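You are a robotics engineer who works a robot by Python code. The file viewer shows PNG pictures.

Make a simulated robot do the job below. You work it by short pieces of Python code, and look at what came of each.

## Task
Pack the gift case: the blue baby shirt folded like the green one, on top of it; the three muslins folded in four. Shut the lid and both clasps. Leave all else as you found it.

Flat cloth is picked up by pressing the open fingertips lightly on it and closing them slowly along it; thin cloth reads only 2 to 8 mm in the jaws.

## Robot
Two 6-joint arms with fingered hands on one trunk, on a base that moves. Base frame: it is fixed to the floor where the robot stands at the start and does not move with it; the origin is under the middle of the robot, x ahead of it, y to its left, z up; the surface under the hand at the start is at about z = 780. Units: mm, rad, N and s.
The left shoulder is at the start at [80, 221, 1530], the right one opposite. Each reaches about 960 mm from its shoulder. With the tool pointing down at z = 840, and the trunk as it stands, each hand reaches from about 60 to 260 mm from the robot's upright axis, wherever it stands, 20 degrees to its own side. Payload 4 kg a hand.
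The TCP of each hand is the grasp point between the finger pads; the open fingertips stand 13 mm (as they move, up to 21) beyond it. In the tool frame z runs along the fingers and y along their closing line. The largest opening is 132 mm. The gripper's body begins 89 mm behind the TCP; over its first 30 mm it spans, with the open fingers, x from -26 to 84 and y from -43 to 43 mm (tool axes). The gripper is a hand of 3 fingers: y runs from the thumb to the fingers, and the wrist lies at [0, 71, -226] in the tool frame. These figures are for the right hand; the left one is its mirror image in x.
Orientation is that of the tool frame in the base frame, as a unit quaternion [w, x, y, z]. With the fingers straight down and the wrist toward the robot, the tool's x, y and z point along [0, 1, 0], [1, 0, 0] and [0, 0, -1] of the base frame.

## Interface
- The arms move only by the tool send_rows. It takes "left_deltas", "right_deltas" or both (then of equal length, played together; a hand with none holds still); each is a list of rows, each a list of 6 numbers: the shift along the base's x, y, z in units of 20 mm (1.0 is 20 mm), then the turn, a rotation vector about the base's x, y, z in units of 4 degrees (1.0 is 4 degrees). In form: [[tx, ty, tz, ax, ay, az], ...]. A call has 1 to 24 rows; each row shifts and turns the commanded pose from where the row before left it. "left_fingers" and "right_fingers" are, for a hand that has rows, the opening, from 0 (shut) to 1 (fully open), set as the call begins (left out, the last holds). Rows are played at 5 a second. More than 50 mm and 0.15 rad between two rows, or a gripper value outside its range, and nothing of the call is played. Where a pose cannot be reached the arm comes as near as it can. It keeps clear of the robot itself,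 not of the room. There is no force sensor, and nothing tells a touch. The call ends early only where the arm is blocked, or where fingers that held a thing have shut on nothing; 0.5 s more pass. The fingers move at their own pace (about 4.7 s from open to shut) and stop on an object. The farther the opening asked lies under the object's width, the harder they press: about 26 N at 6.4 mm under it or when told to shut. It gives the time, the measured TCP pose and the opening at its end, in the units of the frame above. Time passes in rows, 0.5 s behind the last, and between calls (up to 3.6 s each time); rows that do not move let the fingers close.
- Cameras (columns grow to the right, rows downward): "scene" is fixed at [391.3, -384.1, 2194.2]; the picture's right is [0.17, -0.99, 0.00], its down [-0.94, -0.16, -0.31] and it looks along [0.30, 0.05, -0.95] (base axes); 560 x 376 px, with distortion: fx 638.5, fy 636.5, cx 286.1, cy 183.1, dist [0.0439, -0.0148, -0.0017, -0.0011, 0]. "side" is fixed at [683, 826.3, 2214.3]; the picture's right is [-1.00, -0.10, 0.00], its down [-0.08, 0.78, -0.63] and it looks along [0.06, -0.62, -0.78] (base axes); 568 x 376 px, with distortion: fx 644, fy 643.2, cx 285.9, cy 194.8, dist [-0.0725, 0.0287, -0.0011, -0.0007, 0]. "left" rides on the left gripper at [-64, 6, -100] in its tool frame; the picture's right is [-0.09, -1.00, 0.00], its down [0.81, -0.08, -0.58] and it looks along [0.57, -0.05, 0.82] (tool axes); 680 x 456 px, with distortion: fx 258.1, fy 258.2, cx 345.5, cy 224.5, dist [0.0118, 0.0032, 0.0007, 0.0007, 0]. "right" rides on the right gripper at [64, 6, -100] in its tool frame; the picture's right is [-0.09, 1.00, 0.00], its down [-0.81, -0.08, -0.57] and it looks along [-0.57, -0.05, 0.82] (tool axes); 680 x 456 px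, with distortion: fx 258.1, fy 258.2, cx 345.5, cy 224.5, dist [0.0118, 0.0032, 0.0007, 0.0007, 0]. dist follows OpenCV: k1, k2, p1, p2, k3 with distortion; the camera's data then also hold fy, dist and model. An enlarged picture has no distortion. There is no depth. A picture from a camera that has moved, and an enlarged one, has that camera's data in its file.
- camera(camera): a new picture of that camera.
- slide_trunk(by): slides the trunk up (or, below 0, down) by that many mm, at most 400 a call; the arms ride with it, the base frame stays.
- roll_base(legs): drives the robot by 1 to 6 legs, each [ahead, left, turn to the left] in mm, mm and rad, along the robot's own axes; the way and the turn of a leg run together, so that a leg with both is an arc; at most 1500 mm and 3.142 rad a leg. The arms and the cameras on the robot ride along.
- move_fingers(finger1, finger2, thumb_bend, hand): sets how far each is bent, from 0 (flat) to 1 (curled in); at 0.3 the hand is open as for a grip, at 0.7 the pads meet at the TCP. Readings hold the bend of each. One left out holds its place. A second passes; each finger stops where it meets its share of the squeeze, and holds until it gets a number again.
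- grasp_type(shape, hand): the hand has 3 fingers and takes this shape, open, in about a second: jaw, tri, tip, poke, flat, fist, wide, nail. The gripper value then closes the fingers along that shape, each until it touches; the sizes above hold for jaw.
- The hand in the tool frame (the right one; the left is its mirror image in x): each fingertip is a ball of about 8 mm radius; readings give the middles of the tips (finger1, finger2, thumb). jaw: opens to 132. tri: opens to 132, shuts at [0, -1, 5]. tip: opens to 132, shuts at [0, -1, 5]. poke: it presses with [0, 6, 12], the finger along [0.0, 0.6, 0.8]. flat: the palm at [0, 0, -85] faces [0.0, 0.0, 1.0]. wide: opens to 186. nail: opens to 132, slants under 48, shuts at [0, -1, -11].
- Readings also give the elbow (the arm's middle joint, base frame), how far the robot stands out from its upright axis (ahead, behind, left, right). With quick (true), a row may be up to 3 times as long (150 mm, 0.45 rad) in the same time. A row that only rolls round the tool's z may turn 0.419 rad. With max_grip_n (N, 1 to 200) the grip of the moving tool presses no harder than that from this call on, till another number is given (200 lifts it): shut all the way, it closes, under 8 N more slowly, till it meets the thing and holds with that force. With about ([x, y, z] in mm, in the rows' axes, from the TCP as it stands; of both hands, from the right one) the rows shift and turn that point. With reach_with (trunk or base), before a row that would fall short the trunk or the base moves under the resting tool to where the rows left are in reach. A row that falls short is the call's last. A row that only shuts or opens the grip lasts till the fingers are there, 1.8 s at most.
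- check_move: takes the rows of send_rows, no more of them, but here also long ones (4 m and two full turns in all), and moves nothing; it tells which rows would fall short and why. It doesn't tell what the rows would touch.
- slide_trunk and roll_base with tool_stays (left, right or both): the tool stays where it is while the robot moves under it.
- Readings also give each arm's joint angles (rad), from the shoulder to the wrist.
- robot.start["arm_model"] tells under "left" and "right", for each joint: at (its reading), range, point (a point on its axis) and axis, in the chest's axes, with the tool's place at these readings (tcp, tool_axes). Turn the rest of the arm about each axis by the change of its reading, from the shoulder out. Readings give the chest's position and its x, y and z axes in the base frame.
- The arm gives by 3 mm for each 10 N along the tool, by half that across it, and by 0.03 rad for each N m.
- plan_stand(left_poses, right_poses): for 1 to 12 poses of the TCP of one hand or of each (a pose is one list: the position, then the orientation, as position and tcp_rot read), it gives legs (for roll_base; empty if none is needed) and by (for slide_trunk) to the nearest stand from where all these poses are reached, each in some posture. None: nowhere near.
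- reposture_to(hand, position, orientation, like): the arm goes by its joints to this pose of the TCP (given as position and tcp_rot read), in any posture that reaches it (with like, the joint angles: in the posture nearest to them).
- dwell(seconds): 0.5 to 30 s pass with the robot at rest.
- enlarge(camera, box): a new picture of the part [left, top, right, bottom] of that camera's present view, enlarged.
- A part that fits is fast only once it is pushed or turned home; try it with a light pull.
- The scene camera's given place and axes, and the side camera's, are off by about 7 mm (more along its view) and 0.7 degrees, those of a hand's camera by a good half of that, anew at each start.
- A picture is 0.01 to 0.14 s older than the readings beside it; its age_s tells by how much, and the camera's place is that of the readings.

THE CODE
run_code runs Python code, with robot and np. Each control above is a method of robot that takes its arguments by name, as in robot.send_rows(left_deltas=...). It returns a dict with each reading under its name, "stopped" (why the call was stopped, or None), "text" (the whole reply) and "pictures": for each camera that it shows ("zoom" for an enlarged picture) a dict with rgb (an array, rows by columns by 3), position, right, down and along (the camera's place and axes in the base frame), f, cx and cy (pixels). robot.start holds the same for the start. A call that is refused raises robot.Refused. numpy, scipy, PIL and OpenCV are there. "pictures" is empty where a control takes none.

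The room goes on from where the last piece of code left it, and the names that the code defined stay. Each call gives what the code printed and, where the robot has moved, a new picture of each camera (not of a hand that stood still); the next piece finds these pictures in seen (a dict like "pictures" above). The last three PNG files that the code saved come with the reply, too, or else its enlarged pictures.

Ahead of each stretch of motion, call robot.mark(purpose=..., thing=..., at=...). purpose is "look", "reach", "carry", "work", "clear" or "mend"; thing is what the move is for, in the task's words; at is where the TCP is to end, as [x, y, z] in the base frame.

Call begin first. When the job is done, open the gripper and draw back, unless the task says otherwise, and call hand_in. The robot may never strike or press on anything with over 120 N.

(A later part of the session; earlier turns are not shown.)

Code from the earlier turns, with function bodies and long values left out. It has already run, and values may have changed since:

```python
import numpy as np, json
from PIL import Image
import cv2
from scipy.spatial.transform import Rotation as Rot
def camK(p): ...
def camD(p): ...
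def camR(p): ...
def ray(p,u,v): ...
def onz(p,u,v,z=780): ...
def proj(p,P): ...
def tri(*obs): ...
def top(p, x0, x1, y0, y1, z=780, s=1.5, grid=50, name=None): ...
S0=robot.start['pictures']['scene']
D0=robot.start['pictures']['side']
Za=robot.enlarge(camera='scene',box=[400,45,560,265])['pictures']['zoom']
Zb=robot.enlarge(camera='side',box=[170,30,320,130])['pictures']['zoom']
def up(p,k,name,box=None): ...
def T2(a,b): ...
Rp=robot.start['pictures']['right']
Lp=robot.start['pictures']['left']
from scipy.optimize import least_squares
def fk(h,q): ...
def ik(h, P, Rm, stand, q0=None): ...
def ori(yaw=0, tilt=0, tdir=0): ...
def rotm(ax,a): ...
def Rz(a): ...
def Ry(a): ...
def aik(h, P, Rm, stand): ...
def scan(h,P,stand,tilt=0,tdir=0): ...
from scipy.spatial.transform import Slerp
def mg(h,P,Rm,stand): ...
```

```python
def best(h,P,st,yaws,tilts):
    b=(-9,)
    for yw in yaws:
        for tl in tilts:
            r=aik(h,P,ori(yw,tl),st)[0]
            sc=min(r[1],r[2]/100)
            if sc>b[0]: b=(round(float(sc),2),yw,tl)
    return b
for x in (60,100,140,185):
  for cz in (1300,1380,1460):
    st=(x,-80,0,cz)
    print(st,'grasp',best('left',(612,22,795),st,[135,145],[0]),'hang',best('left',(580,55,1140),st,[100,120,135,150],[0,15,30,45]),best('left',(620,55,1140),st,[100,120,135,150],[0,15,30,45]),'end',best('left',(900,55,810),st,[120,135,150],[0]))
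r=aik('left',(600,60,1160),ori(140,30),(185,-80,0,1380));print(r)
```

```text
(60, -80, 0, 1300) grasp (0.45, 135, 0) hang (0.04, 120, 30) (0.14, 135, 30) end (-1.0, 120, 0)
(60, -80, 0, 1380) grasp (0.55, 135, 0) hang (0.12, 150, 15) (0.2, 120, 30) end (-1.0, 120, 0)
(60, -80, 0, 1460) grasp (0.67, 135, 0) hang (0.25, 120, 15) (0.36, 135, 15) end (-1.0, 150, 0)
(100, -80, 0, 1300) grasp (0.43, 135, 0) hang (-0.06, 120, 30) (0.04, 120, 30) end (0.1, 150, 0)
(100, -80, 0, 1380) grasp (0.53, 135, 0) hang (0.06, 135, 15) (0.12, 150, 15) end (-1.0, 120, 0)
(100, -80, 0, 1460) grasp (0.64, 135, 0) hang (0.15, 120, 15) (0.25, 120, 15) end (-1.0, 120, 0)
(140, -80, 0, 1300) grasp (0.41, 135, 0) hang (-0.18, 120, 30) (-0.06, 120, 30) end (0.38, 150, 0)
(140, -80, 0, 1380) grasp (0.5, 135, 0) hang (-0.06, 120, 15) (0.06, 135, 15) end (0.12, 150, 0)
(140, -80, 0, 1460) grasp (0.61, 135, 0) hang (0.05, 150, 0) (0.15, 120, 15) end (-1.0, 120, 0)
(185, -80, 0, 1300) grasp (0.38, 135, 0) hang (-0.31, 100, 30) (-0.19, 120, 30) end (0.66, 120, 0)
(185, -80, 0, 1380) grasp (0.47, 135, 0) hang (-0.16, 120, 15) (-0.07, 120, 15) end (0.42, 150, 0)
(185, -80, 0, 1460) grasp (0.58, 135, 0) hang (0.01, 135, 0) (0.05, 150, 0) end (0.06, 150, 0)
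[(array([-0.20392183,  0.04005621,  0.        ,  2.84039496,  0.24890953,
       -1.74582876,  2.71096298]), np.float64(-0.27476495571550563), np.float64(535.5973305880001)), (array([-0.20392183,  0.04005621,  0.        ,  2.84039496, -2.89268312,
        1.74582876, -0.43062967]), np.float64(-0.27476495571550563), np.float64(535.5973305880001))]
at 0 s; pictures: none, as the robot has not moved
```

```python
from scipy.interpolate import PchipInterpolator, CubicSpline
from scipy.spatial.transform import RotationSpline
ST={'r':robot.start}; CMD={}
def q2R(q): return Rot.from_quat([q[1],q[2],q[3],q[0]]).as_matrix()
def R2q(R): x=Rot.from_matrix(R).as_quat(); return [float(x[3]),float(x[0]),float(x[1]),float(x[2])]
def pose(h): r=ST['r']; return np.array(r[h+'_position'],float),q2R(r[h+'_tcp_rot'])
def sync(hs=('left','right')):
    for h in hs: CMD[h]=pose(h)
def stand():
    r=ST['r']; x,y,a=r['robot x, y, heading']; return (x,y,a,r['chest position'][2])
def desc(R):
    z=R[:,2]; tilt=np.degrees(np.arccos(np.clip(-z[2],-1,1))); td=np.degrees(np.arctan2(z[1],z[0]))
    d=np.radians(td); Ru=Rot.from_rotvec(-np.array([np.sin(d),-np.cos(d),0])*np.radians(tilt)).as_matrix()@R
    return round(float(np.degrees(np.arctan2(Ru[1,1],Ru[0,1]))),1),round(float(tilt),1),round(float(td))
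def tips(h):
    p,R=pose(h); return (np.array(ST['r'][h+'_fingertips'])@R.T+p)
def show(hs=('left','right')):
    r=ST['r']; print('t',r['t'],'stopped',r['stopped'],'stand',np.round(stand(),3))
    for h in hs:
        p,R=pose(h); print(h,p,'err',(p-CMD[h][0]).round(1),desc(R),'open',r[h+'_opening'],'bend',r[h+'_bend'],'tips',r[h+'_fingertips'],'tipz',tips(h)[:,2].round(1),'q',r[h+'_joint angles'])
def traj(h,wps,ts,ease=True):
    # wps: list of (pos,R or None); ts: row index of each waypoint
    P=[CMD[h][0]];Rs=[CMD[h][1]]
    for p,R in wps: P.append(np.array(p,float) if p is not None else P[-1]); Rs.append(R if R is not None else Rs[-1])
    T=np.r_[0,ts].astype(float); k=np.arange(1,int(T[-1])+1).astype(float)
    if ease and T[-1]>=5:
        n=T[-1]; v=np.minimum(1,np.minimum(np.arange(n)+1,n-np.arange(n))/2.0); k=np.cumsum(v)/v.sum()*n; k[-1]=n
    pos=PchipInterpolator(T,np.array(P))(k) if len(T)>2 else np.array([P[0]+(P[1]-P[0])*t/T[-1] for t in k])
    rot=Slerp(T,Rot.from_matrix(np.array(Rs)))(np.clip(k,0,T[-1])).as_matrix()
    return list(zip(pos,rot))
def rows_of(h,tr):
    p0,Ra=CMD[h]; out=[]
    for p,R in tr:
        out.append([float(x) for x in np.r_[(p-p0)/20,Rot.from_matrix(R@Ra.T).as_rotvec()/np.radians(4)]]); p0,Ra=p,R
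    return out
def audit(trs,st=None):
    st=st or stand()
    for h,tr in trs.items():
        rs=np.array(rows_of(h,tr)); a=[aik(h,p,R,st)[0] for p,R in tr]
        i=int(np.argmin([x[1] for x in a]))
        print(h,'rows',len(rs),'max step %.1f mm %.3f rad'%(np.linalg.norm(rs[:,:3],axis=1).max()*20,np.linalg.norm(rs[:,3:],axis=1).max()*np.radians(4)),'min margin %.2f at row %d'%(a[i][1],i),'min slack %.0f'%min(x[2] for x in a), None if a[i][0] is None else a[i][0].round(2))
def check(trs):
    r=robot.check_move(**{h+'_deltas':rows_of(h,tr)[:24] for h,tr in trs.items()}); print(r['text'][:600]); return r
def play(trs,op=None,**kw):
    n=len(next(iter(trs.values())))
    nch=int(np.ceil(n/24)); sz=int(np.ceil(n/nch))
    for s in range(0,n,sz):
        a={h+'_deltas':rows_of(h,tr[s:s+sz]) for h,tr in trs.items()}
        if op and s==0:
            for h,v in op.items(): a[h+'_fingers']=float(np.clip(v/132,0,1))
        r=robot.send_rows(**a,**kw); ST['r']=r
        for h,tr in trs.items(): CMD[h]=tr[s:s+sz][-1]
        if r['stopped']:
            print('STOPPED',r['stopped']); sync(trs.keys()); return r
    return r
def roll(legs,**kw):
    r=robot.roll_base(legs=legs,**kw); ST['r']=r; sync(); 
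    if r['stopped']: print('STOPPED',r['stopped'])
    return r
def trunk(by,**kw):
    r=robot.slide_trunk(by=by,**kw); ST['r']=r; sync()
    if r['stopped']: print('STOPPED',r['stopped'])
    return r
sync()
trs={'left':traj('left',[((522,107,925),ori(135))],[19]),'right':traj('right',[((522,-130,925),ori(-135))],[19])}
audit(trs); check(trs)
```

```text
left rows 19 max step 3.2 mm 0.131 rad min margin 0.04 at row 1 min slack 22 [-0.17  0.55  0.    0.76  0.26 -1.97  0.39]
right rows 19 max step 8.3 mm 0.131 rad min margin -0.02 at row 2 min slack 26 [ 0.09  0.51  0.    0.84  0.17 -2.03  0.26]
right hand would fall short: row 2, 3, 5 (row 2: joint 5 at its end (1 is at the shoulder); short by 9.0 mm and 0.14 rad; another posture of the arm reaches the last pose; with reach_with the robot looks for a place from which the rows are in reach)
left fingertips at the last pose, as now bent (base frame): [[477.0, 168.0, 922.0], [460.0, 151.0, 922.0], [573.0, 54.0, 923.0]]
right fingertips at the last pose, as now bent (base frame): [[477.0, -191.0, 922.0], [460.0, -174.0, 922.0], [574.0, -77.0, 922.0]]
at 0 s; pictures: scene, side
```

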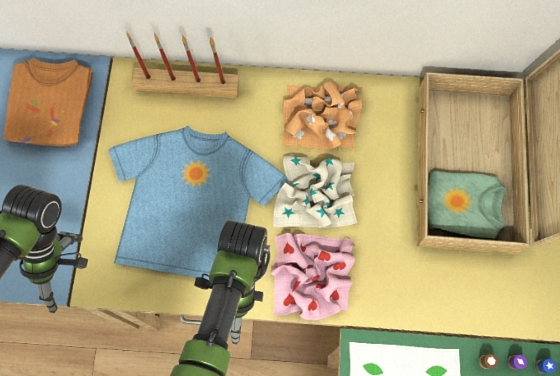

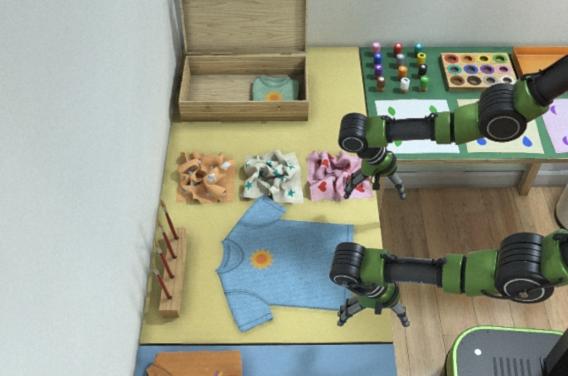

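```python
trs={'left':traj('left',[((552,110,885),ori(30,6)),((522,107,925),ori(135))],[4.5,19]),'right':traj('right',[((556,-245,885),ori(-30,8)),((522,-130,925),ori(-135))],[4.5,19])}
audit(trs)
robot.mark(purpose='reach',thing='blue baby shirt',at=[612,22,850])
play(trs,op={'left':46,'right':46}); show()
P1={k:robot.camera(camera=k)['pictures'][k] for k in ('left','right')}
roll([[90,-85,0]]); trunk(-70); show()
```

```text
left rows 19 max step 4.9 mm 0.134 rad min margin 0.05 at row 0 min slack 24 [-0.19  0.57  0.    0.73  0.17 -1.96  0.26]
right rows 19 max step 11.8 mm 0.134 rad min margin 0.00 at row 1 min slack 28 [ 0.1   0.5   0.    0.86  0.07 -2.01  0.09]
t 5.2 stopped None stand [-1.3000e+00 -1.1000e+00 -3.0000e-03  1.5297e+03]
left [520.  107.8 926.2] err [-2.   0.8  1.2] (134.9, 0.1, -68) open 45.4 bend [0.56, 0.56, 0.56] tips [[-11.7, 30.1, 5.1], [11.8, 30.0, 5.3], [-0.1, -31.7, 3.5]] tipz [921.  920.9 922.8] q [-0.159, 0.028, 0.0, 1.642, 0.436, -1.112, 2.431]
right [ 520.6 -129.6  926. ] err [-1.4  0.4  1. ] (-134.9, 0.2, -157) open 44.8 bend [0.56, 0.56, 0.56] tips [[11.5, 30.4, 4.9], [-12.0, 31.0, 5.0], [0.0, -31.5, 3.3]] tipz [921.2 921.1 922.6] q [-0.106, 0.024, 0.0, 1.648, 0.461, -1.14, 2.382]
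t 8.6 stopped None stand [  87.5  -86.7    0.  1459.8]
left [608.8  22.8 856.5] err [0. 0. 0.] (135.0, 0.1, -67) open 45.4 bend [0.56, 0.56, 0.56] tips [[-11.7, 30.1, 5.1], [11.8, 30.0, 5.3], [-0.1, -31.7, 3.5]] tipz [851.3 851.2 853.1] q [-0.161, 0.026, 0.0, 1.646, 0.436, -1.114, 2.433]
right [ 609.9 -214.7  856.6] err [0. 0. 0.] (-134.8, 0.2, -157) open 44.8 bend [0.56, 0.56, 0.56] tips [[11.5, 30.4, 4.9], [-12.0, 31.0, 5.0], [0.0, -31.5, 3.3]] tipz [851.8 851.7 853.2] q [-0.105, 0.024, 0.0, 1.651, 0.461, -1.143, 2.381]
at 9 s; pictures: scene, right, left, side
```

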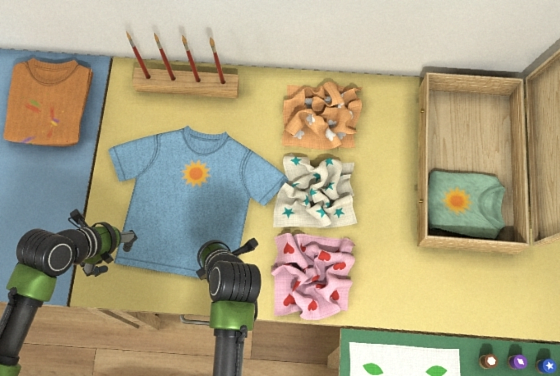

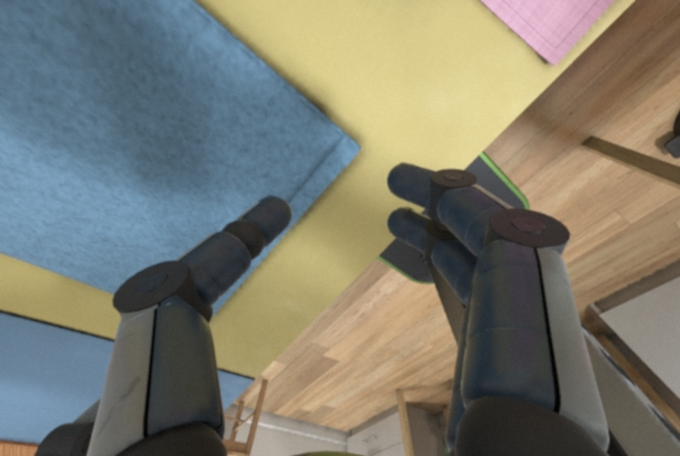

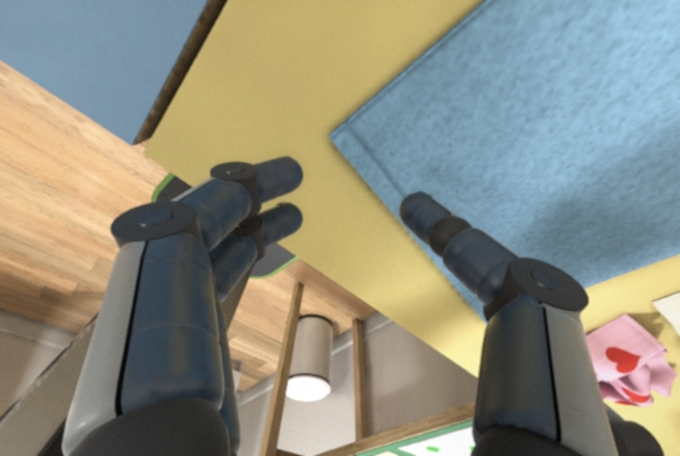

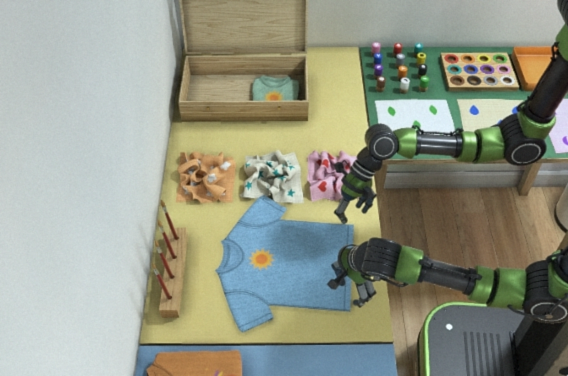

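```python
P2=dict(seen)
for h in ('left','right'):
    p,R=pose(h); print(h,R.T@(P2[h]['position']-p))
def sheet(ps,name,k=1):
    ims=[cv2.resize(np.ascontiguousarray(p['rgb']),None,fx=k,fy=k,interpolation=cv2.INTER_CUBIC) for p in ps]
    H=max(i.shape[0] for i in ims); ims=[np.pad(i,((0,H-i.shape[0]),(0,0),(0,0))) for i in ims]
    Image.fromarray(np.concatenate(ims,1)).save(name)
sheet([P1['left'],P1['right']],'a.png')
def crops(items,name,r=20,k=6):
    ims=[]
    for p,u,v in items:
        im=cv2.getRectSubPix(np.ascontiguousarray(p['rgb']),(2*r+1,2*r+1),(float(u),float(v)))
        im=cv2.resize(im,None,fx=k,fy=k,interpolation=cv2.INTER_CUBIC); c=im.shape[0]//2
        cv2.drawMarker(im,(c,c),(255,0,0),cv2.MARKER_CROSS,14,1); ims.append(im)
    Image.fromarray(np.concatenate(ims,1)).save(name)
XL=onz(P2['left'],329,135,783);XR=onz(P2['right'],361,147,783);print(XL,XR)
crops([(P2['left'],329,135),(P1['left'],*proj(P1['left'],XL)[0]),(Lp,279,12),(P2['right'],361,147),(P1['right'],*proj(P1['right'],XR)[0]),(Rp,408,83)],'b.png',r=16,k=7)
print(proj(P1['left'],XL),proj(P1['right'],XR))
```

```text
left [-64.06068652   4.94588602 -99.85838299]
right [ 64.99476772   5.96145837 -99.05549547]
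[610.45194356  40.09108121 783.        ] [ 606.4971789  -227.32300434  783.        ]
[[470.28149056 121.57451744]] [[339.63071373 -91.74636448]]
at 9 s; pictures: a.png, b.png
```

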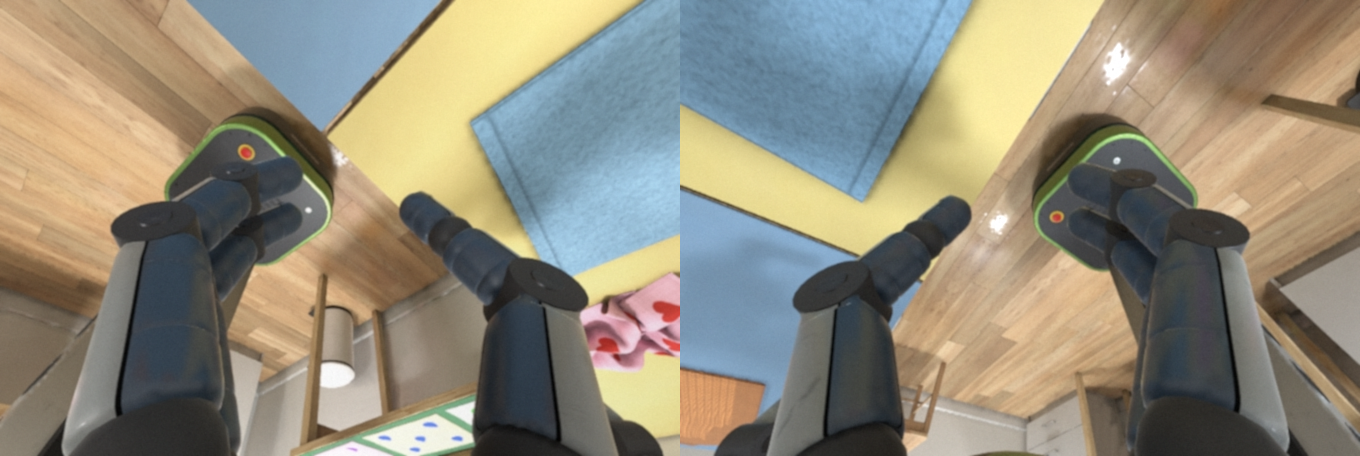

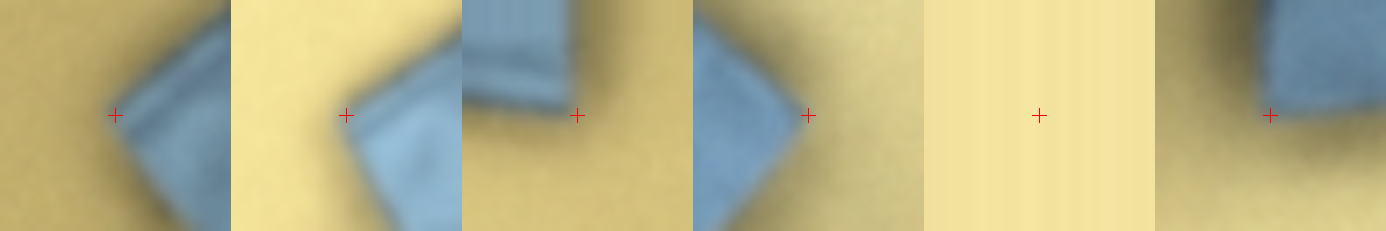

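```python
PC=onz(Rp,345,217,781); TC=onz(Lp,421,150,780)
items=[(P1['right'],184,202),(Lp,421,150),(P1['left'],325,134),(P2['left'],145,153),(Rp,345,217),(P2['right'],555,65)]
crops(items,'a.png',r=16,k=7)
fx=[(S0,XL),(P2['scene'],XR),(S0,PC),(S0,TC),(P2['side'],XR),(P2['side'],TC)]
it2=[(p,*proj(p,X)[0]) for p,X in fx]; print([np.round(i[1:],1) for i in it2])
crops(it2,'b.png',r=10,k=11)
it3=[]
for h in ('left','right'):
    for t in tips(h): it3.append((P2[h],*proj(P2[h],t)[0]))
print([np.round(i[1:],1) for i in it3])
crops(it3,'c.png',r=28,k=4)
```

```text
[array([115. , 255.7]), array([232.5, 277. ]), array([274.8, 310.2]), array([ 71.6, 301.1]), array([350.6, 224.6]), array([390.4, 339.8])]
[array([278.1, 180.1]), array([281.1, 223.2]), array([409.7, 214.8]), array([411.5, 183.3]), array([410.1, 226.1]), array([279.6, 217.7])]
at 9 s; pictures: a.png, b.png, c.png
```

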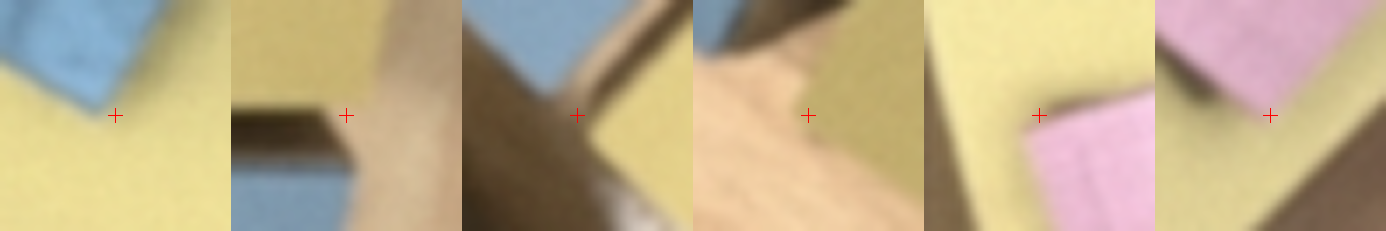

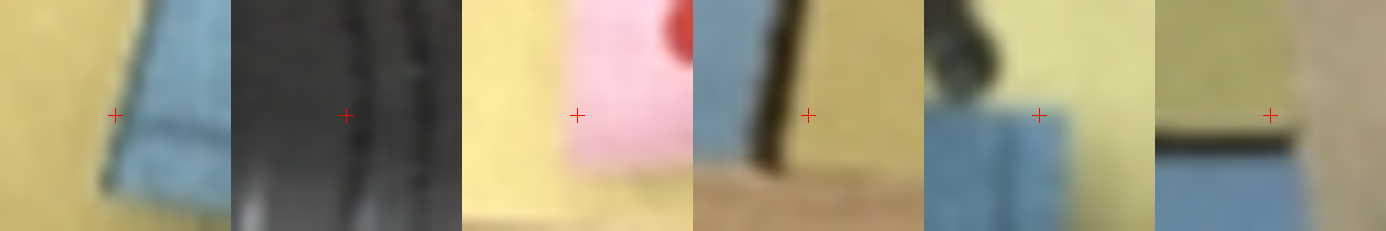

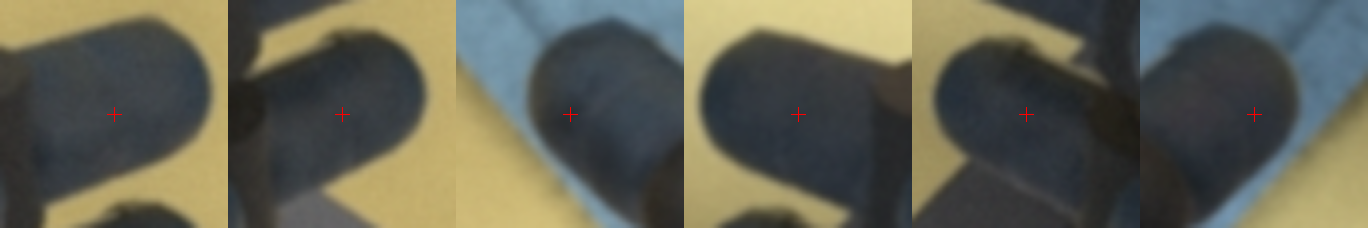

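```python
Sd=P2['side']
OBS={
'HL':[('left',P2['left'],329,135),('left',P1['left'],470,121.5),('left',Lp,278,12),('right',P1['right'],181.7,202),('scene',S0,114,262.8)],
'HR':[('right',P2['right'],360.5,147),('right',Rp,408,83.3),('side',Sd,353.2,224.0)],
'TC':[('left',Lp,423.5,149),('left',P1['left'],326.5,137),('left',P2['left'],143.5,153),('scene',S0,69.2,306.0),('side',Sd,392.7,341.3)],
'PC':[('right',Rp,343,219.3),('right',P2['right'],554.5,66.3),('scene',S0,274,315.0)],
}
for n,(a,b) in {'c1':((611,94),(72,544)),'c2':((607,657),(1042,541)),'c3':((961,680),(1031,193)),'c4':((937,117),(126,196)),'c5':((583,686),(1039,686)),'k1':((596,222),(291,592)),'k2':((594,531),(825,590)),'sun':((714,529),(785,512))}.items():
    OBS[n]=[('scene',Za,a[0]/2,a[1]/2),('side',Zb,b[0]/2,b[1]/2)]
# flat shirt points seen by both fixed cameras (taken from the rectified views)
for n,(a,b) in {'cl':((947,-50),(953,-47)),'cr':((947,-143),(953,-140)),'sl':((857,120),(862,121)),'sl2':((784,73),(789,75)),'sr2':((781,-269),(789,-273)),'bsun':((833,-95),(838,-95))}.items():
    OBS[n]=[('scene',S0,*proj(S0,[*a,780])[0]),('side',D0,*proj(D0,[*b,780])[0])]
FLAT=['HL','HR','cl','cr','sl','sl2','sr2','bsun']
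CAMS=['left','right','scene','side']; CAL={c:np.zeros(6) for c in CAMS}
def fixp(p,c,cal=None):
    x=(cal or CAL)[c]; R=camR(p); q=dict(p); q['position']=np.array(p['position'])+R.T@x[:3]
    R2=Rot.from_rotvec(x[3:]).as_matrix()@R; q['right'],q['down'],q['along']=R2; return q
def adjust(OBS,FLAT,extra=None):
    names=list(OBS); X0=np.array([tri(*[(o[1],o[2],o[3]) for o in OBS[n]])[0] for n in names])
    def f(v):
        cal={c:v[6*i:6*i+6] for i,c in enumerate(CAMS)}; X=v[25:].reshape(-1,3); r=[]
        for c in CAMS:
            k=1 if c in('scene','side') else .55
            r+=list(cal[c][:3]/(np.array([4,4,7])*k))+list(cal[c][3:]/(np.radians(.45)*k))
        for n,x in zip(names,X):
            for c,p,u,vv in OBS[n]:
                s=0.6*max(1,p['f']/640) if c in('scene','side') else 1.0*max(1,p['f']/258)**.5
                r+=list((proj(fixp(p,c,cal),x)[0]-[u,vv])/s)
            if n in FLAT: r.append((x[2]-v[24]-3)/1.0)
            if n in('TC','c5'): r.append((x[2]-v[24])/1.0)
        if extra: r+=extra(v[24],dict(zip(names,X)))
        return np.array(r)
    s=least_squares(f,np.r_[np.zeros(24),780,X0.ravel()]); v=s.x
    cov=np.linalg.inv(s.jac.T@s.jac)
    print('cost',s.cost,'table',v[24].round(1),'+-',np.sqrt(cov[24,24]).round(1))
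    for i,c in enumerate(CAMS): CAL[c]=v[6*i:6*i+6]; print(c,CAL[c][:3].round(1),np.degrees(CAL[c][3:]).round(2))
    return dict(zip(names,v[25:].reshape(-1,3).round(1)))
PT=adjust(OBS,FLAT); print(PT)
```

```text
cost 6.992785765265937 table 778.7 +- 2.4
left [-2.4  2.1  2.6] [0.07 0.06 0.06]
right [ 2.2 -0.6  0.5] [-0.03 -0.04 -0.08]
scene [ 0.4 -0.7  0.7] [-0.43 -0.04  0.12]
side [-0.7  0.2  0.4] [-0.04  0.14 -0.22]
{'HL': array([605.9,  39.1, 781.5]), 'HR': array([ 604.9, -229. ,  782. ]), 'TC': array([497.6, 111.3, 778.7]), 'PC': array([ 551.5, -332.8,  783.1]), 'c1': array([1154.9, -588.1,  857.4]), 'c2': array([ 759. , -625. ,  858.6]), 'c3': array([ 780.9, -844.4,  859.9]), 'c4': array([1175.7, -810. ,  856.3]), 'c5': array([ 758.5, -625. ,  778.4]), 'k1': array([1067.3, -590.9,  836. ]), 'k2': array([ 847.6, -612.2,  835.7]), 'sun': array([ 874.5, -697.3,  799. ]), 'cl': array([958.9, -48.3, 781.5]), 'cr': array([ 958.9, -141.4,  781.5]), 'sl': array([868. , 120.9, 781.8]), 'sl2': array([795.1,  74.3, 781.5]), 'sr2': array([ 793.3, -269.6,  782.1]), 'bsun': array([844.1, -94.5, 781.8])}
at 9 s; pictures: none, as the robot has not moved
```

```python
def cam(c):
    return fixp(robot.camera(camera=c)['pictures'][c],c)
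def zoom(c,box):
    return fixp(robot.enlarge(camera=c,box=box)['pictures']['zoom'],c)
def sv(c): return fixp(seen[c],c)
def uvec(a): a=np.radians(a); return np.array([np.cos(a),np.sin(a),0])
def P3(p,z): return np.array([p[0],p[1],z],float)
gL=P3(PT['HL']-uvec(135)*39,791); gR=P3(PT['HR']-uvec(-135)*39,791)
robot.mark(purpose='reach',thing='blue baby shirt',at=list(gL))
trs={'left':traj('left',[(gL+[0,0,14],ori(135)),(gL,None)],[4,8]),'right':traj('right',[(gR+[0,0,14],ori(-135)),(gR,None)],[4,8])}
audit(trs); play(trs,op={'left':36,'right':36}); show()
```

```text
left rows 8 max step 20.8 mm 0.001 rad min margin 0.59 at row 0 min slack 109 [-0.16  0.05  0.    1.59  0.44 -1.08  2.42]
right rows 8 max step 20.7 mm 0.001 rad min margin 0.64 at row 0 min slack 112 [-0.11  0.04  0.    1.59  0.47 -1.1   2.37]
t 10.8 stopped None stand [  87.5  -86.7    0.  1460.4]
left [634.2  11.5 795.6] err [ 0.7 -0.   4.6] (135.0, 0.3, -67) open 36.8 bend [0.59, 0.59, 0.59] tips [[-11.1, 26.5, 5.0], [11.4, 26.2, 5.1], [0.4, -26.9, 4.6]] tipz [790.4 790.4 791.2] q [-0.176, 0.126, 0.0, 1.346, 0.485, -0.925, 2.342]
right [ 632.8 -201.1  795. ] err [0.3 0.3 4. ] (-134.8, 0.4, -169) open 36.8 bend [0.59, 0.59, 0.59] tips [[12.0, 26.2, 5.9], [-12.0, 26.3, 5.0], [0.4, -27.1, 4.3]] tipz [789.2 790.2 790.5] q [-0.131, 0.117, 0.0, 1.356, 0.499, -0.955, 2.304]
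at 11 s; pictures: scene, right, left, side
```

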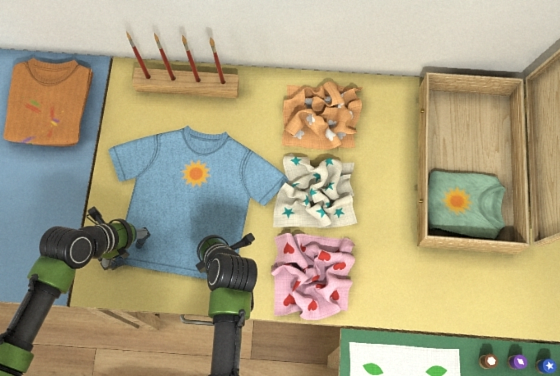

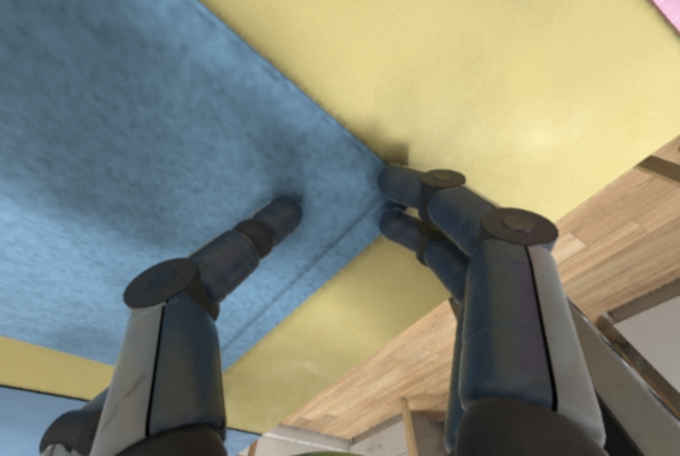

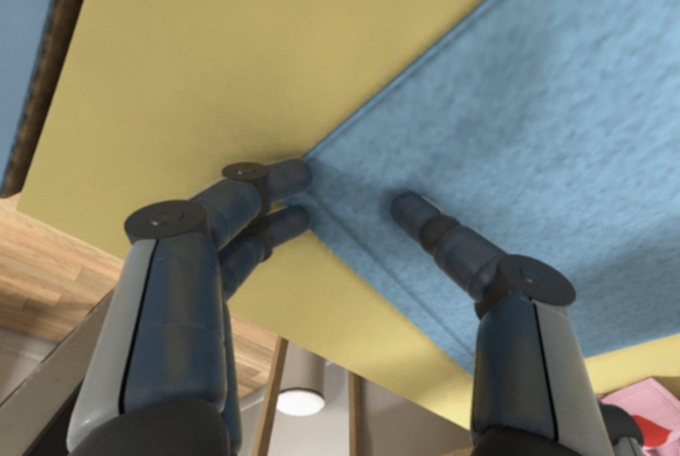

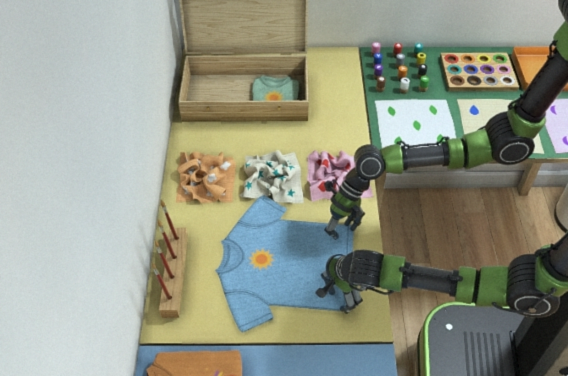

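```python
robot.mark(purpose='work',thing='blue baby shirt',at=list(gL))
eL=gL-uvec(135)*13+[0,0,1.5]; eR=gR-uvec(-135)*13+[0,0,1.5]
trs={'left':traj('left',[(eL,None),(eL,None)],[6,9],ease=False),'right':traj('right',[(eR,None),(eR,None)],[6,9],ease=False)}
play(trs,op={'left':0,'right':0}); show()
A=[cam('left'),cam('right')]; sheet(A,'a.png')
trs={'left':traj('left',[(eL+[-3,6,30],None)],[4]),'right':traj('right',[(eR+[-3,2,30],None)],[4])}
play(trs); show()
```

```text
t 13.3 stopped None stand [  87.5  -86.7    0.  1460.3]
left [643.6   2.5 796.3] err [0.9 0.2 3.8] (134.9, 0.3, -41) open 0.0 bend [0.71, 0.71, 0.7] tips [[-11.9, 3.8, 6.4], [11.9, 3.5, 4.6], [0.5, -9.7, 3.6]] tipz [789.9 791.7 792.7] q [-0.194, 0.154, 0.0, 1.312, 0.476, -0.911, 2.358]
right [ 641.8 -192.1  796. ] err [0.1 0.1 3.5] (-134.8, 0.1, 158) open 0.0 bend [0.7, 0.7, 0.7] tips [[11.5, 7.5, 5.9], [-12.0, 7.0, 5.9], [0.3, -9.4, 4.7]] tipz [790.1 790.1 791.3] q [-0.148, 0.141, 0.0, 1.328, 0.494, -0.941, 2.318]
t 15.2 stopped None stand [  87.5  -86.7    0.  1460.2]
left [639.9   9.1 822.3] err [ 0.2  0.8 -0.2] (135.0, 0.1, -67) open 0.0 bend [0.71, 0.72, 0.71] tips [[-11.9, 3.8, 6.4], [11.9, 2.8, 5.5], [-0.8, -7.5, 4.4]] tipz [815.9 816.8 817.9] q [-0.182, 0.122, 0.0, 1.431, 0.454, -0.997, 2.395]
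right [ 638.6 -189.6  821.9] err [-0.1  0.6 -0.6] (-134.8, 0.2, -157) open 0.0 bend [0.71, 0.72, 0.72] tips [[11.7, 4.8, 4.1], [-11.3, 4.0, 3.2], [-0.2, -6.7, 3.5]] tipz [817.8 818.7 818.4] q [-0.157, 0.115, 0.0, 1.44, 0.463, -1.012, 2.374]
at 15 s; pictures: scene, right, left, side, a.png
```

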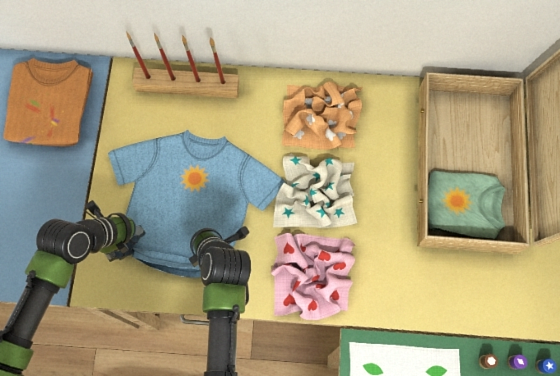

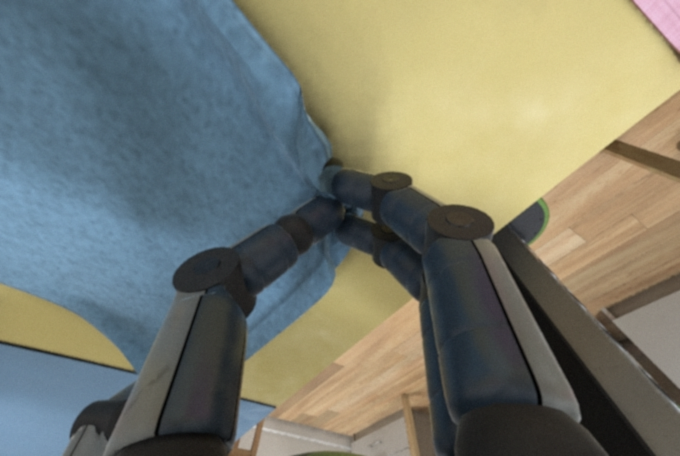

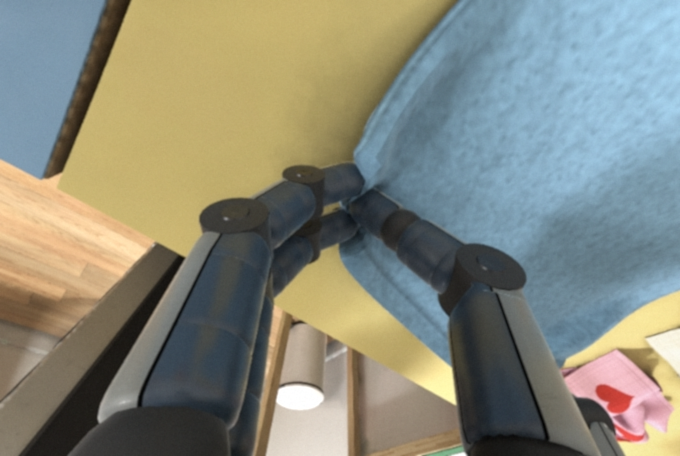

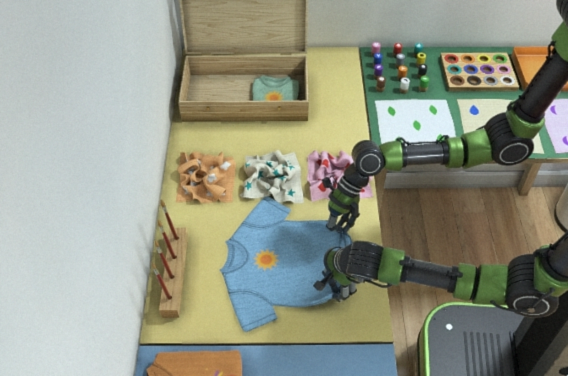

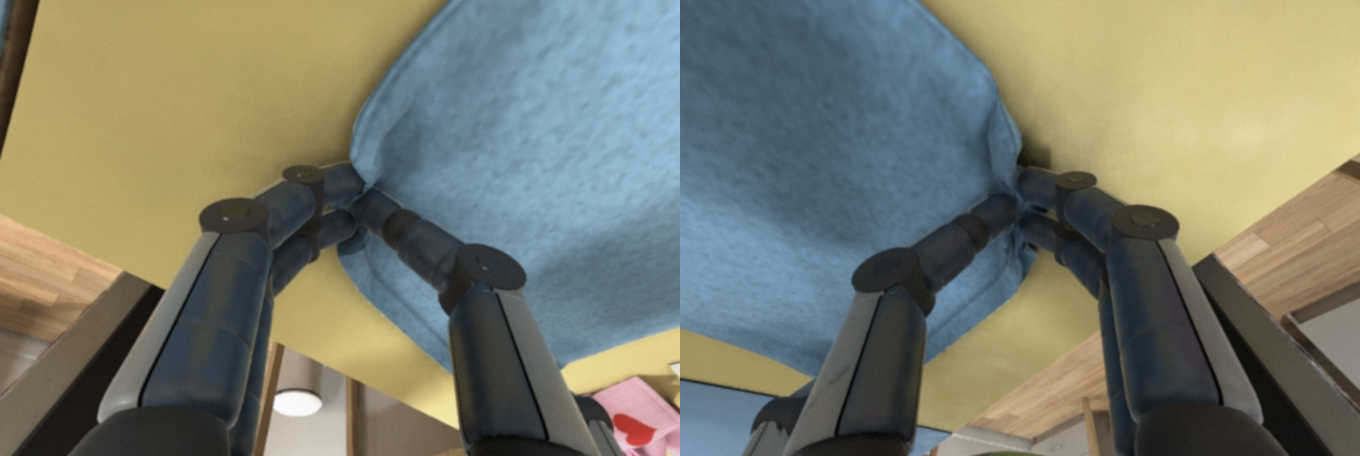

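```python
a=zoom('left',[280,120,430,280]); b=zoom('right',[260,120,410,280]); c=zoom('side',[210,190,380,340])
```

```text
at 15 s; pictures: 034_zoom.png, 035_zoom.png, 036_zoom.png
```

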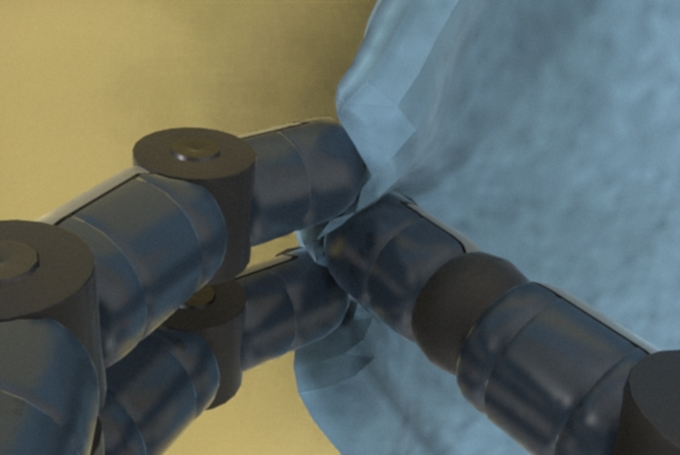

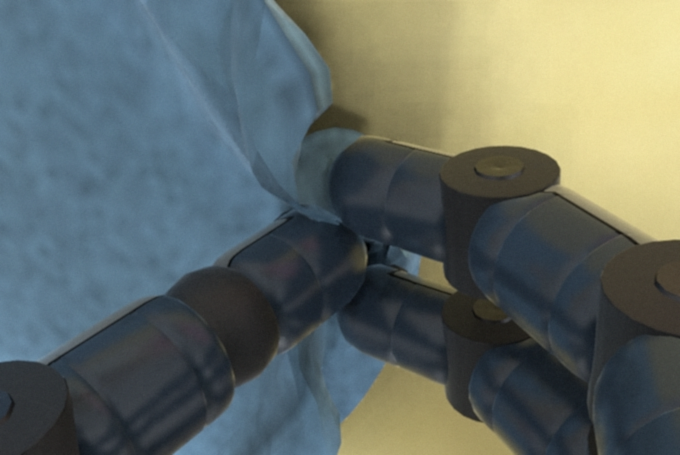

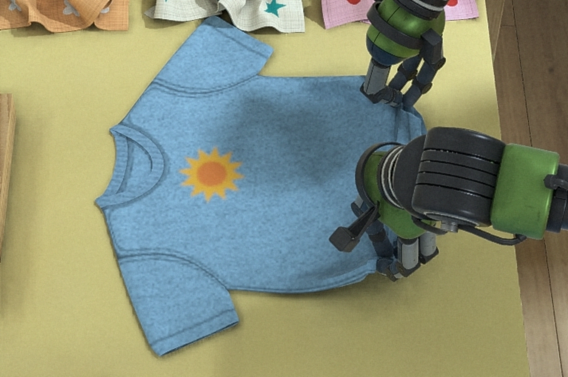

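```python
robot.mark(purpose='carry',thing='blue baby shirt',at=[580,38,1140])
cy=-65;hw=103
trs={'left':traj('left',[((615,cy+hw-8,950),ori(135,6)),((580,cy+hw,1140),ori(128,14))],[8,18]),'right':traj('right',[((615,cy-hw-8,950),ori(-135,6)),((580,cy-hw,1140),ori(-128,14))],[8,18])}
audit(trs); play(trs); show()
```

```text
left rows 18 max step 21.9 mm 0.020 rad min margin 0.18 at row 17 min slack 134 [-0.13  0.13  0.    2.39  0.45 -1.72  2.55]
right rows 18 max step 21.9 mm 0.020 rad min margin 0.20 at row 17 min slack 136 [-0.26  0.14  0.    2.36  0.36 -1.68  2.62]
t 19.6 stopped None stand [  87.5  -86.7    0.  1460.2]
left [ 580.3   38.8 1139.7] err [ 0.3  0.8 -0.3] (128.0, 14.0, 0) open 0.0 bend [0.71, 0.72, 0.71] tips [[-11.9, 3.8, 6.4], [11.9, 2.8, 5.5], [-0.8, -7.5, 4.4]] tipz [1135.2 1131.7 1136.7] q [-0.131, 0.124, 0.0, 2.396, 0.452, -1.73, 2.55]
right [ 580.5 -167.4 1139.3] err [ 0.5  0.6 -0.7] (-128.3, 13.6, 0) open 0.0 bend [0.71, 0.72, 0.72] tips [[11.7, 4.8, 4.1], [-11.5, 3.5, 3.4], [-0.2, -6.7, 3.5]] tipz [1136.8 1133.4 1136.8] q [-0.258, 0.143, 0.0, 2.37, 0.351, -1.696, 2.625]
at 20 s; pictures: scene, right, left, side
```

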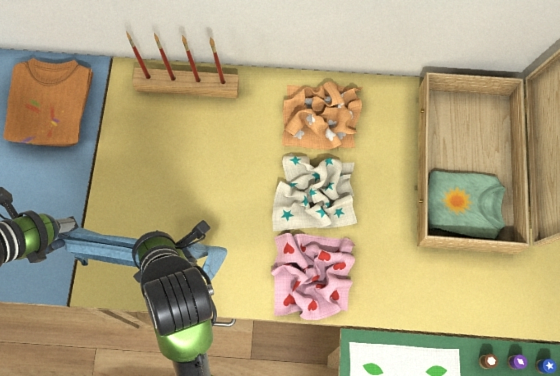

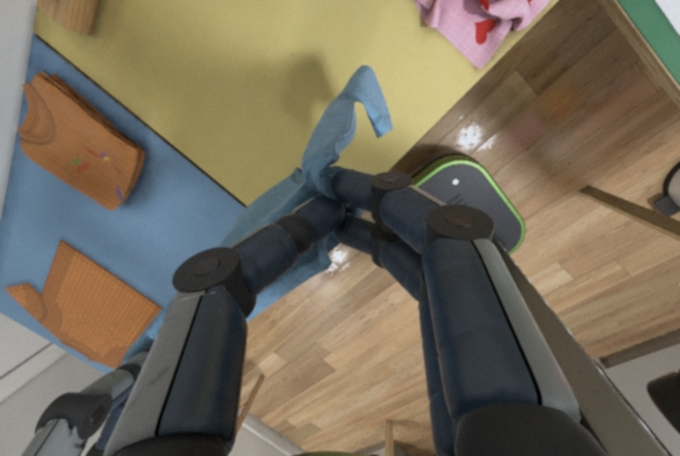

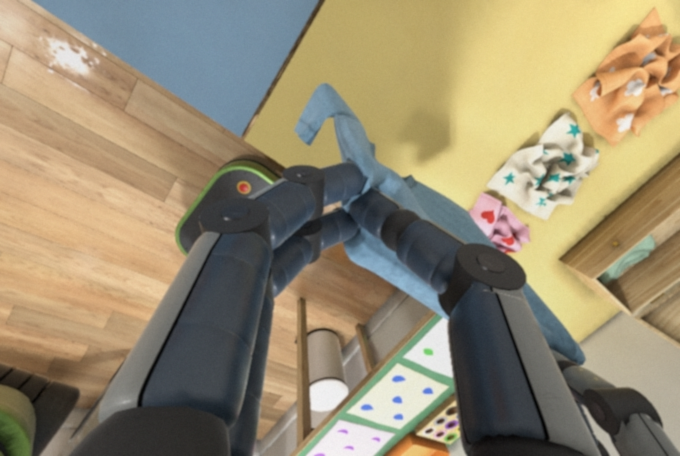

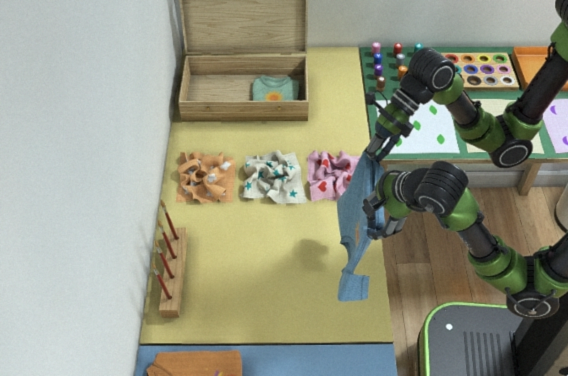

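```python
robot.mark(purpose='work',thing='blue baby shirt',at=[905,38,815])
trs={'left':traj('left',[((590,cy+hw,1112),ori(128,14)),((725,cy+hw,985),ori(130,8))],[3,13]),'right':traj('right',[((590,cy-hw,1112),ori(-128,14)),((725,cy-hw,985),ori(-130,8))],[3,13])}
audit(trs); audit({h:t[-1:] for h,t in trs.items()},(185,-87,0,1330))
play(trs); show()
```

```text
left rows 13 max step 26.7 mm 0.012 rad min margin 0.19 at row 0 min slack 174 [-0.13  0.12  0.    2.38  0.45 -1.71  2.54]
right rows 13 max step 26.7 mm 0.012 rad min margin 0.21 at row 0 min slack 169 [-0.26  0.13  0.    2.35  0.36 -1.67  2.61]
left rows 1 max step 212.2 mm 0.110 rad min margin 0.31 at row 0 min slack 315 [-0.11  0.24  0.    2.16  0.45 -1.7   2.56]
right rows 1 max step 212.2 mm 0.110 rad min margin 0.34 at row 0 min slack 309 [-0.22  0.25  0.    2.14  0.38 -1.66  2.63]
t 22.8 stopped None stand [  87.5  -86.7    0.  1460.2]
left [725.   38.7 985. ] err [-0.   0.7  0. ] (129.8, 7.8, -2) open 0.0 bend [0.71, 0.72, 0.71] tips [[-11.9, 3.8, 6.4], [11.9, 2.8, 5.5], [-0.8, -7.5, 4.4]] tipz [979.5 978.1 981.4] q [-0.089, 0.3, 0.0, 1.648, 0.485, -1.311, 2.346]
right [ 725.  -167.   984.6] err [ 0.   1.  -0.4] (-129.8, 7.8, 1) open 0.0 bend [0.71, 0.72, 0.72] tips [[11.7, 4.8, 4.1], [-11.3, 3.8, 2.7], [-0.2, -6.7, 3.5]] tipz [981.3 980.4 981.7] q [-0.175, 0.311, 0.0, 1.63, 0.429, -1.267, 2.419]
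at 23 s; pictures: scene, right, left, side
```

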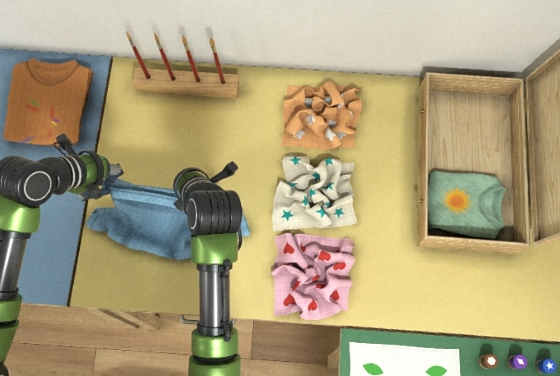

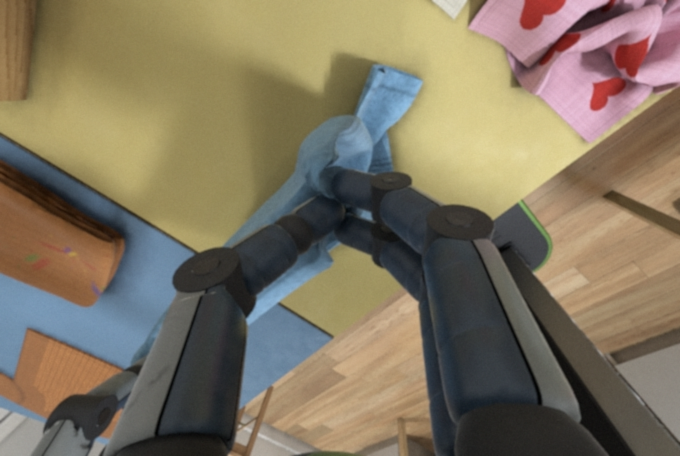

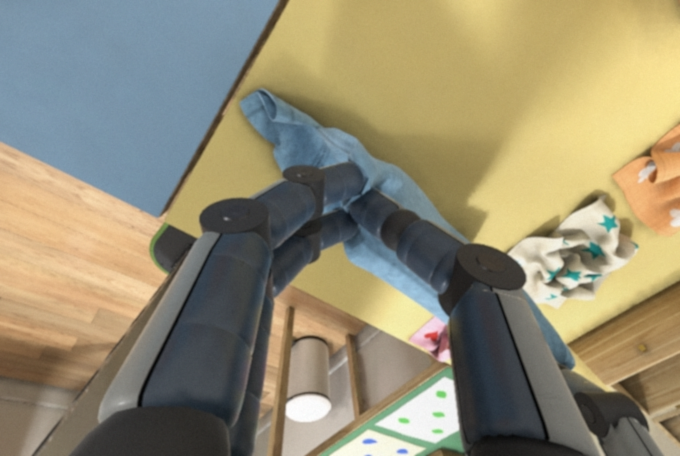

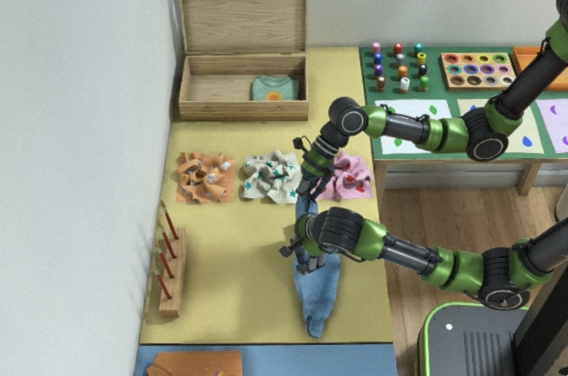

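```python
a=zoom('scene',[80,160,270,285]); b=zoom('side',[250,180,400,345])
top(sv('scene'),480,1000,-350,200,z=782,s=1.6,name='a.png'); sheet([a,b],'b.png')
```

```text
at 23 s; pictures: a.png, b.png
```

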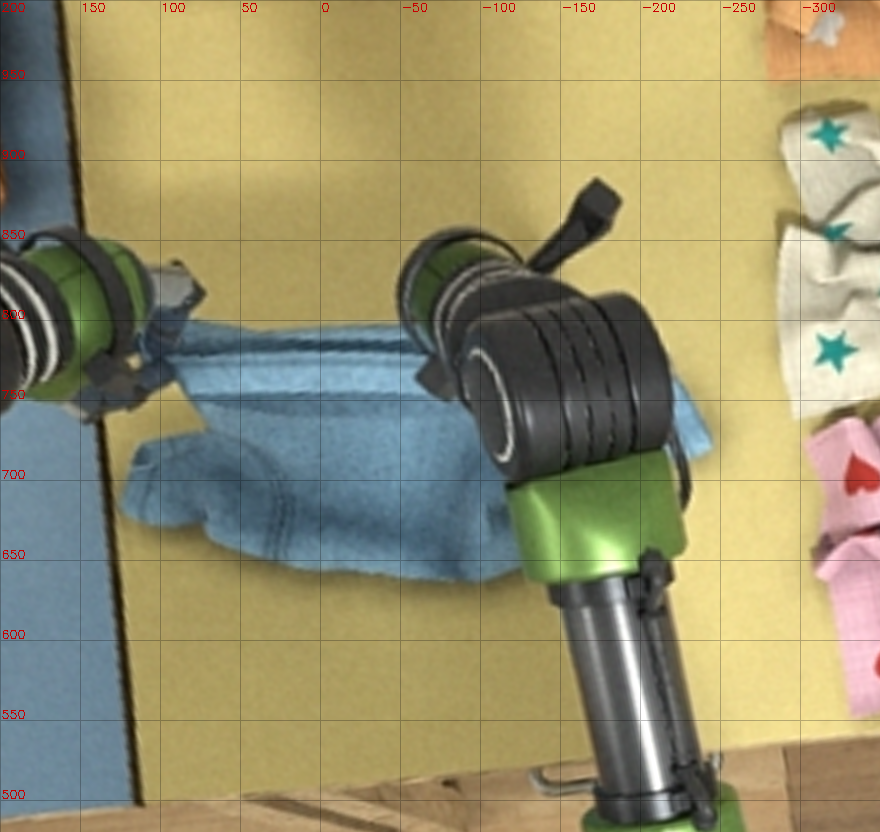

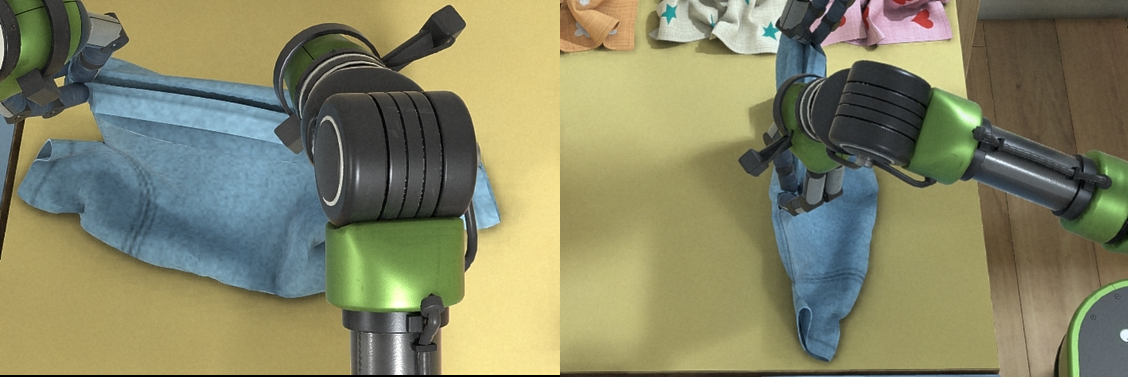

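```python
import os; fs=sorted(os.listdir('.')); print(fs[-24:])
a=zoom('left',[220,70,520,300]); b=zoom('right',[200,40,450,300]); sheet([a,b],'a.png')
```

```text
['.link', '.mark', '.new', '.shown', 'a.png', 'b.png', 'c.png', 'now.json', 'pics', 'printed.txt', 'top_scene.png', 'top_side.png']
at 23 s; pictures: a.png
```

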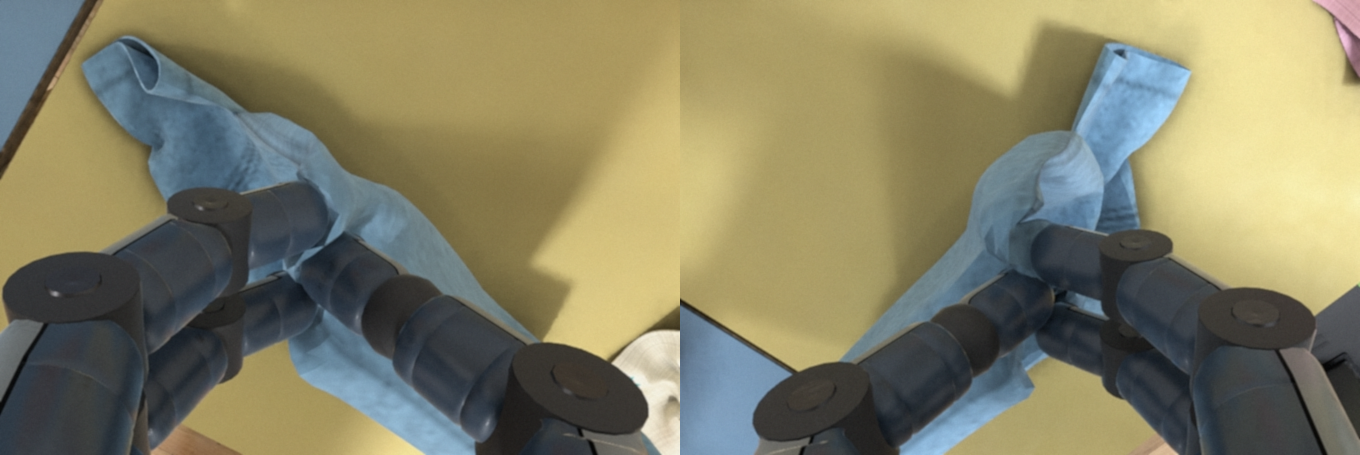

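```python
for st in [(87,-87,0,1460),(87,-87,0,1540),(20,-87,0,1460)]:
  for P in [(470,38,1100),(470,38,1060),(480,38,1040),(560,38,1030)]:
    print(st,P,best('left',P,st,[110,120,128,135],[0,7,14,20]))
```

```text
(87, -87, 0, 1460) (470, 38, 1100) (0.07, 120, 0)
(87, -87, 0, 1460) (470, 38, 1060) (0.13, 120, 0)
(87, -87, 0, 1460) (480, 38, 1040) (0.19, 120, 0)
(87, -87, 0, 1460) (560, 38, 1030) (0.37, 135, 0)
(87, -87, 0, 1540) (470, 38, 1100) (0.23, 110, 0)
(87, -87, 0, 1540) (470, 38, 1060) (0.31, 110, 0)
(87, -87, 0, 1540) (480, 38, 1040) (0.38, 110, 0)
(87, -87, 0, 1540) (560, 38, 1030) (0.56, 128, 0)
(20, -87, 0, 1460) (470, 38, 1100) (0.19, 135, 0)
(20, -87, 0, 1460) (470, 38, 1060) (0.28, 135, 0)
(20, -87, 0, 1460) (480, 38, 1040) (0.34, 135, 0)
(20, -87, 0, 1460) (560, 38, 1030) (0.5, 128, 7)
at 23 s; pictures: none, as the robot has not moved
```

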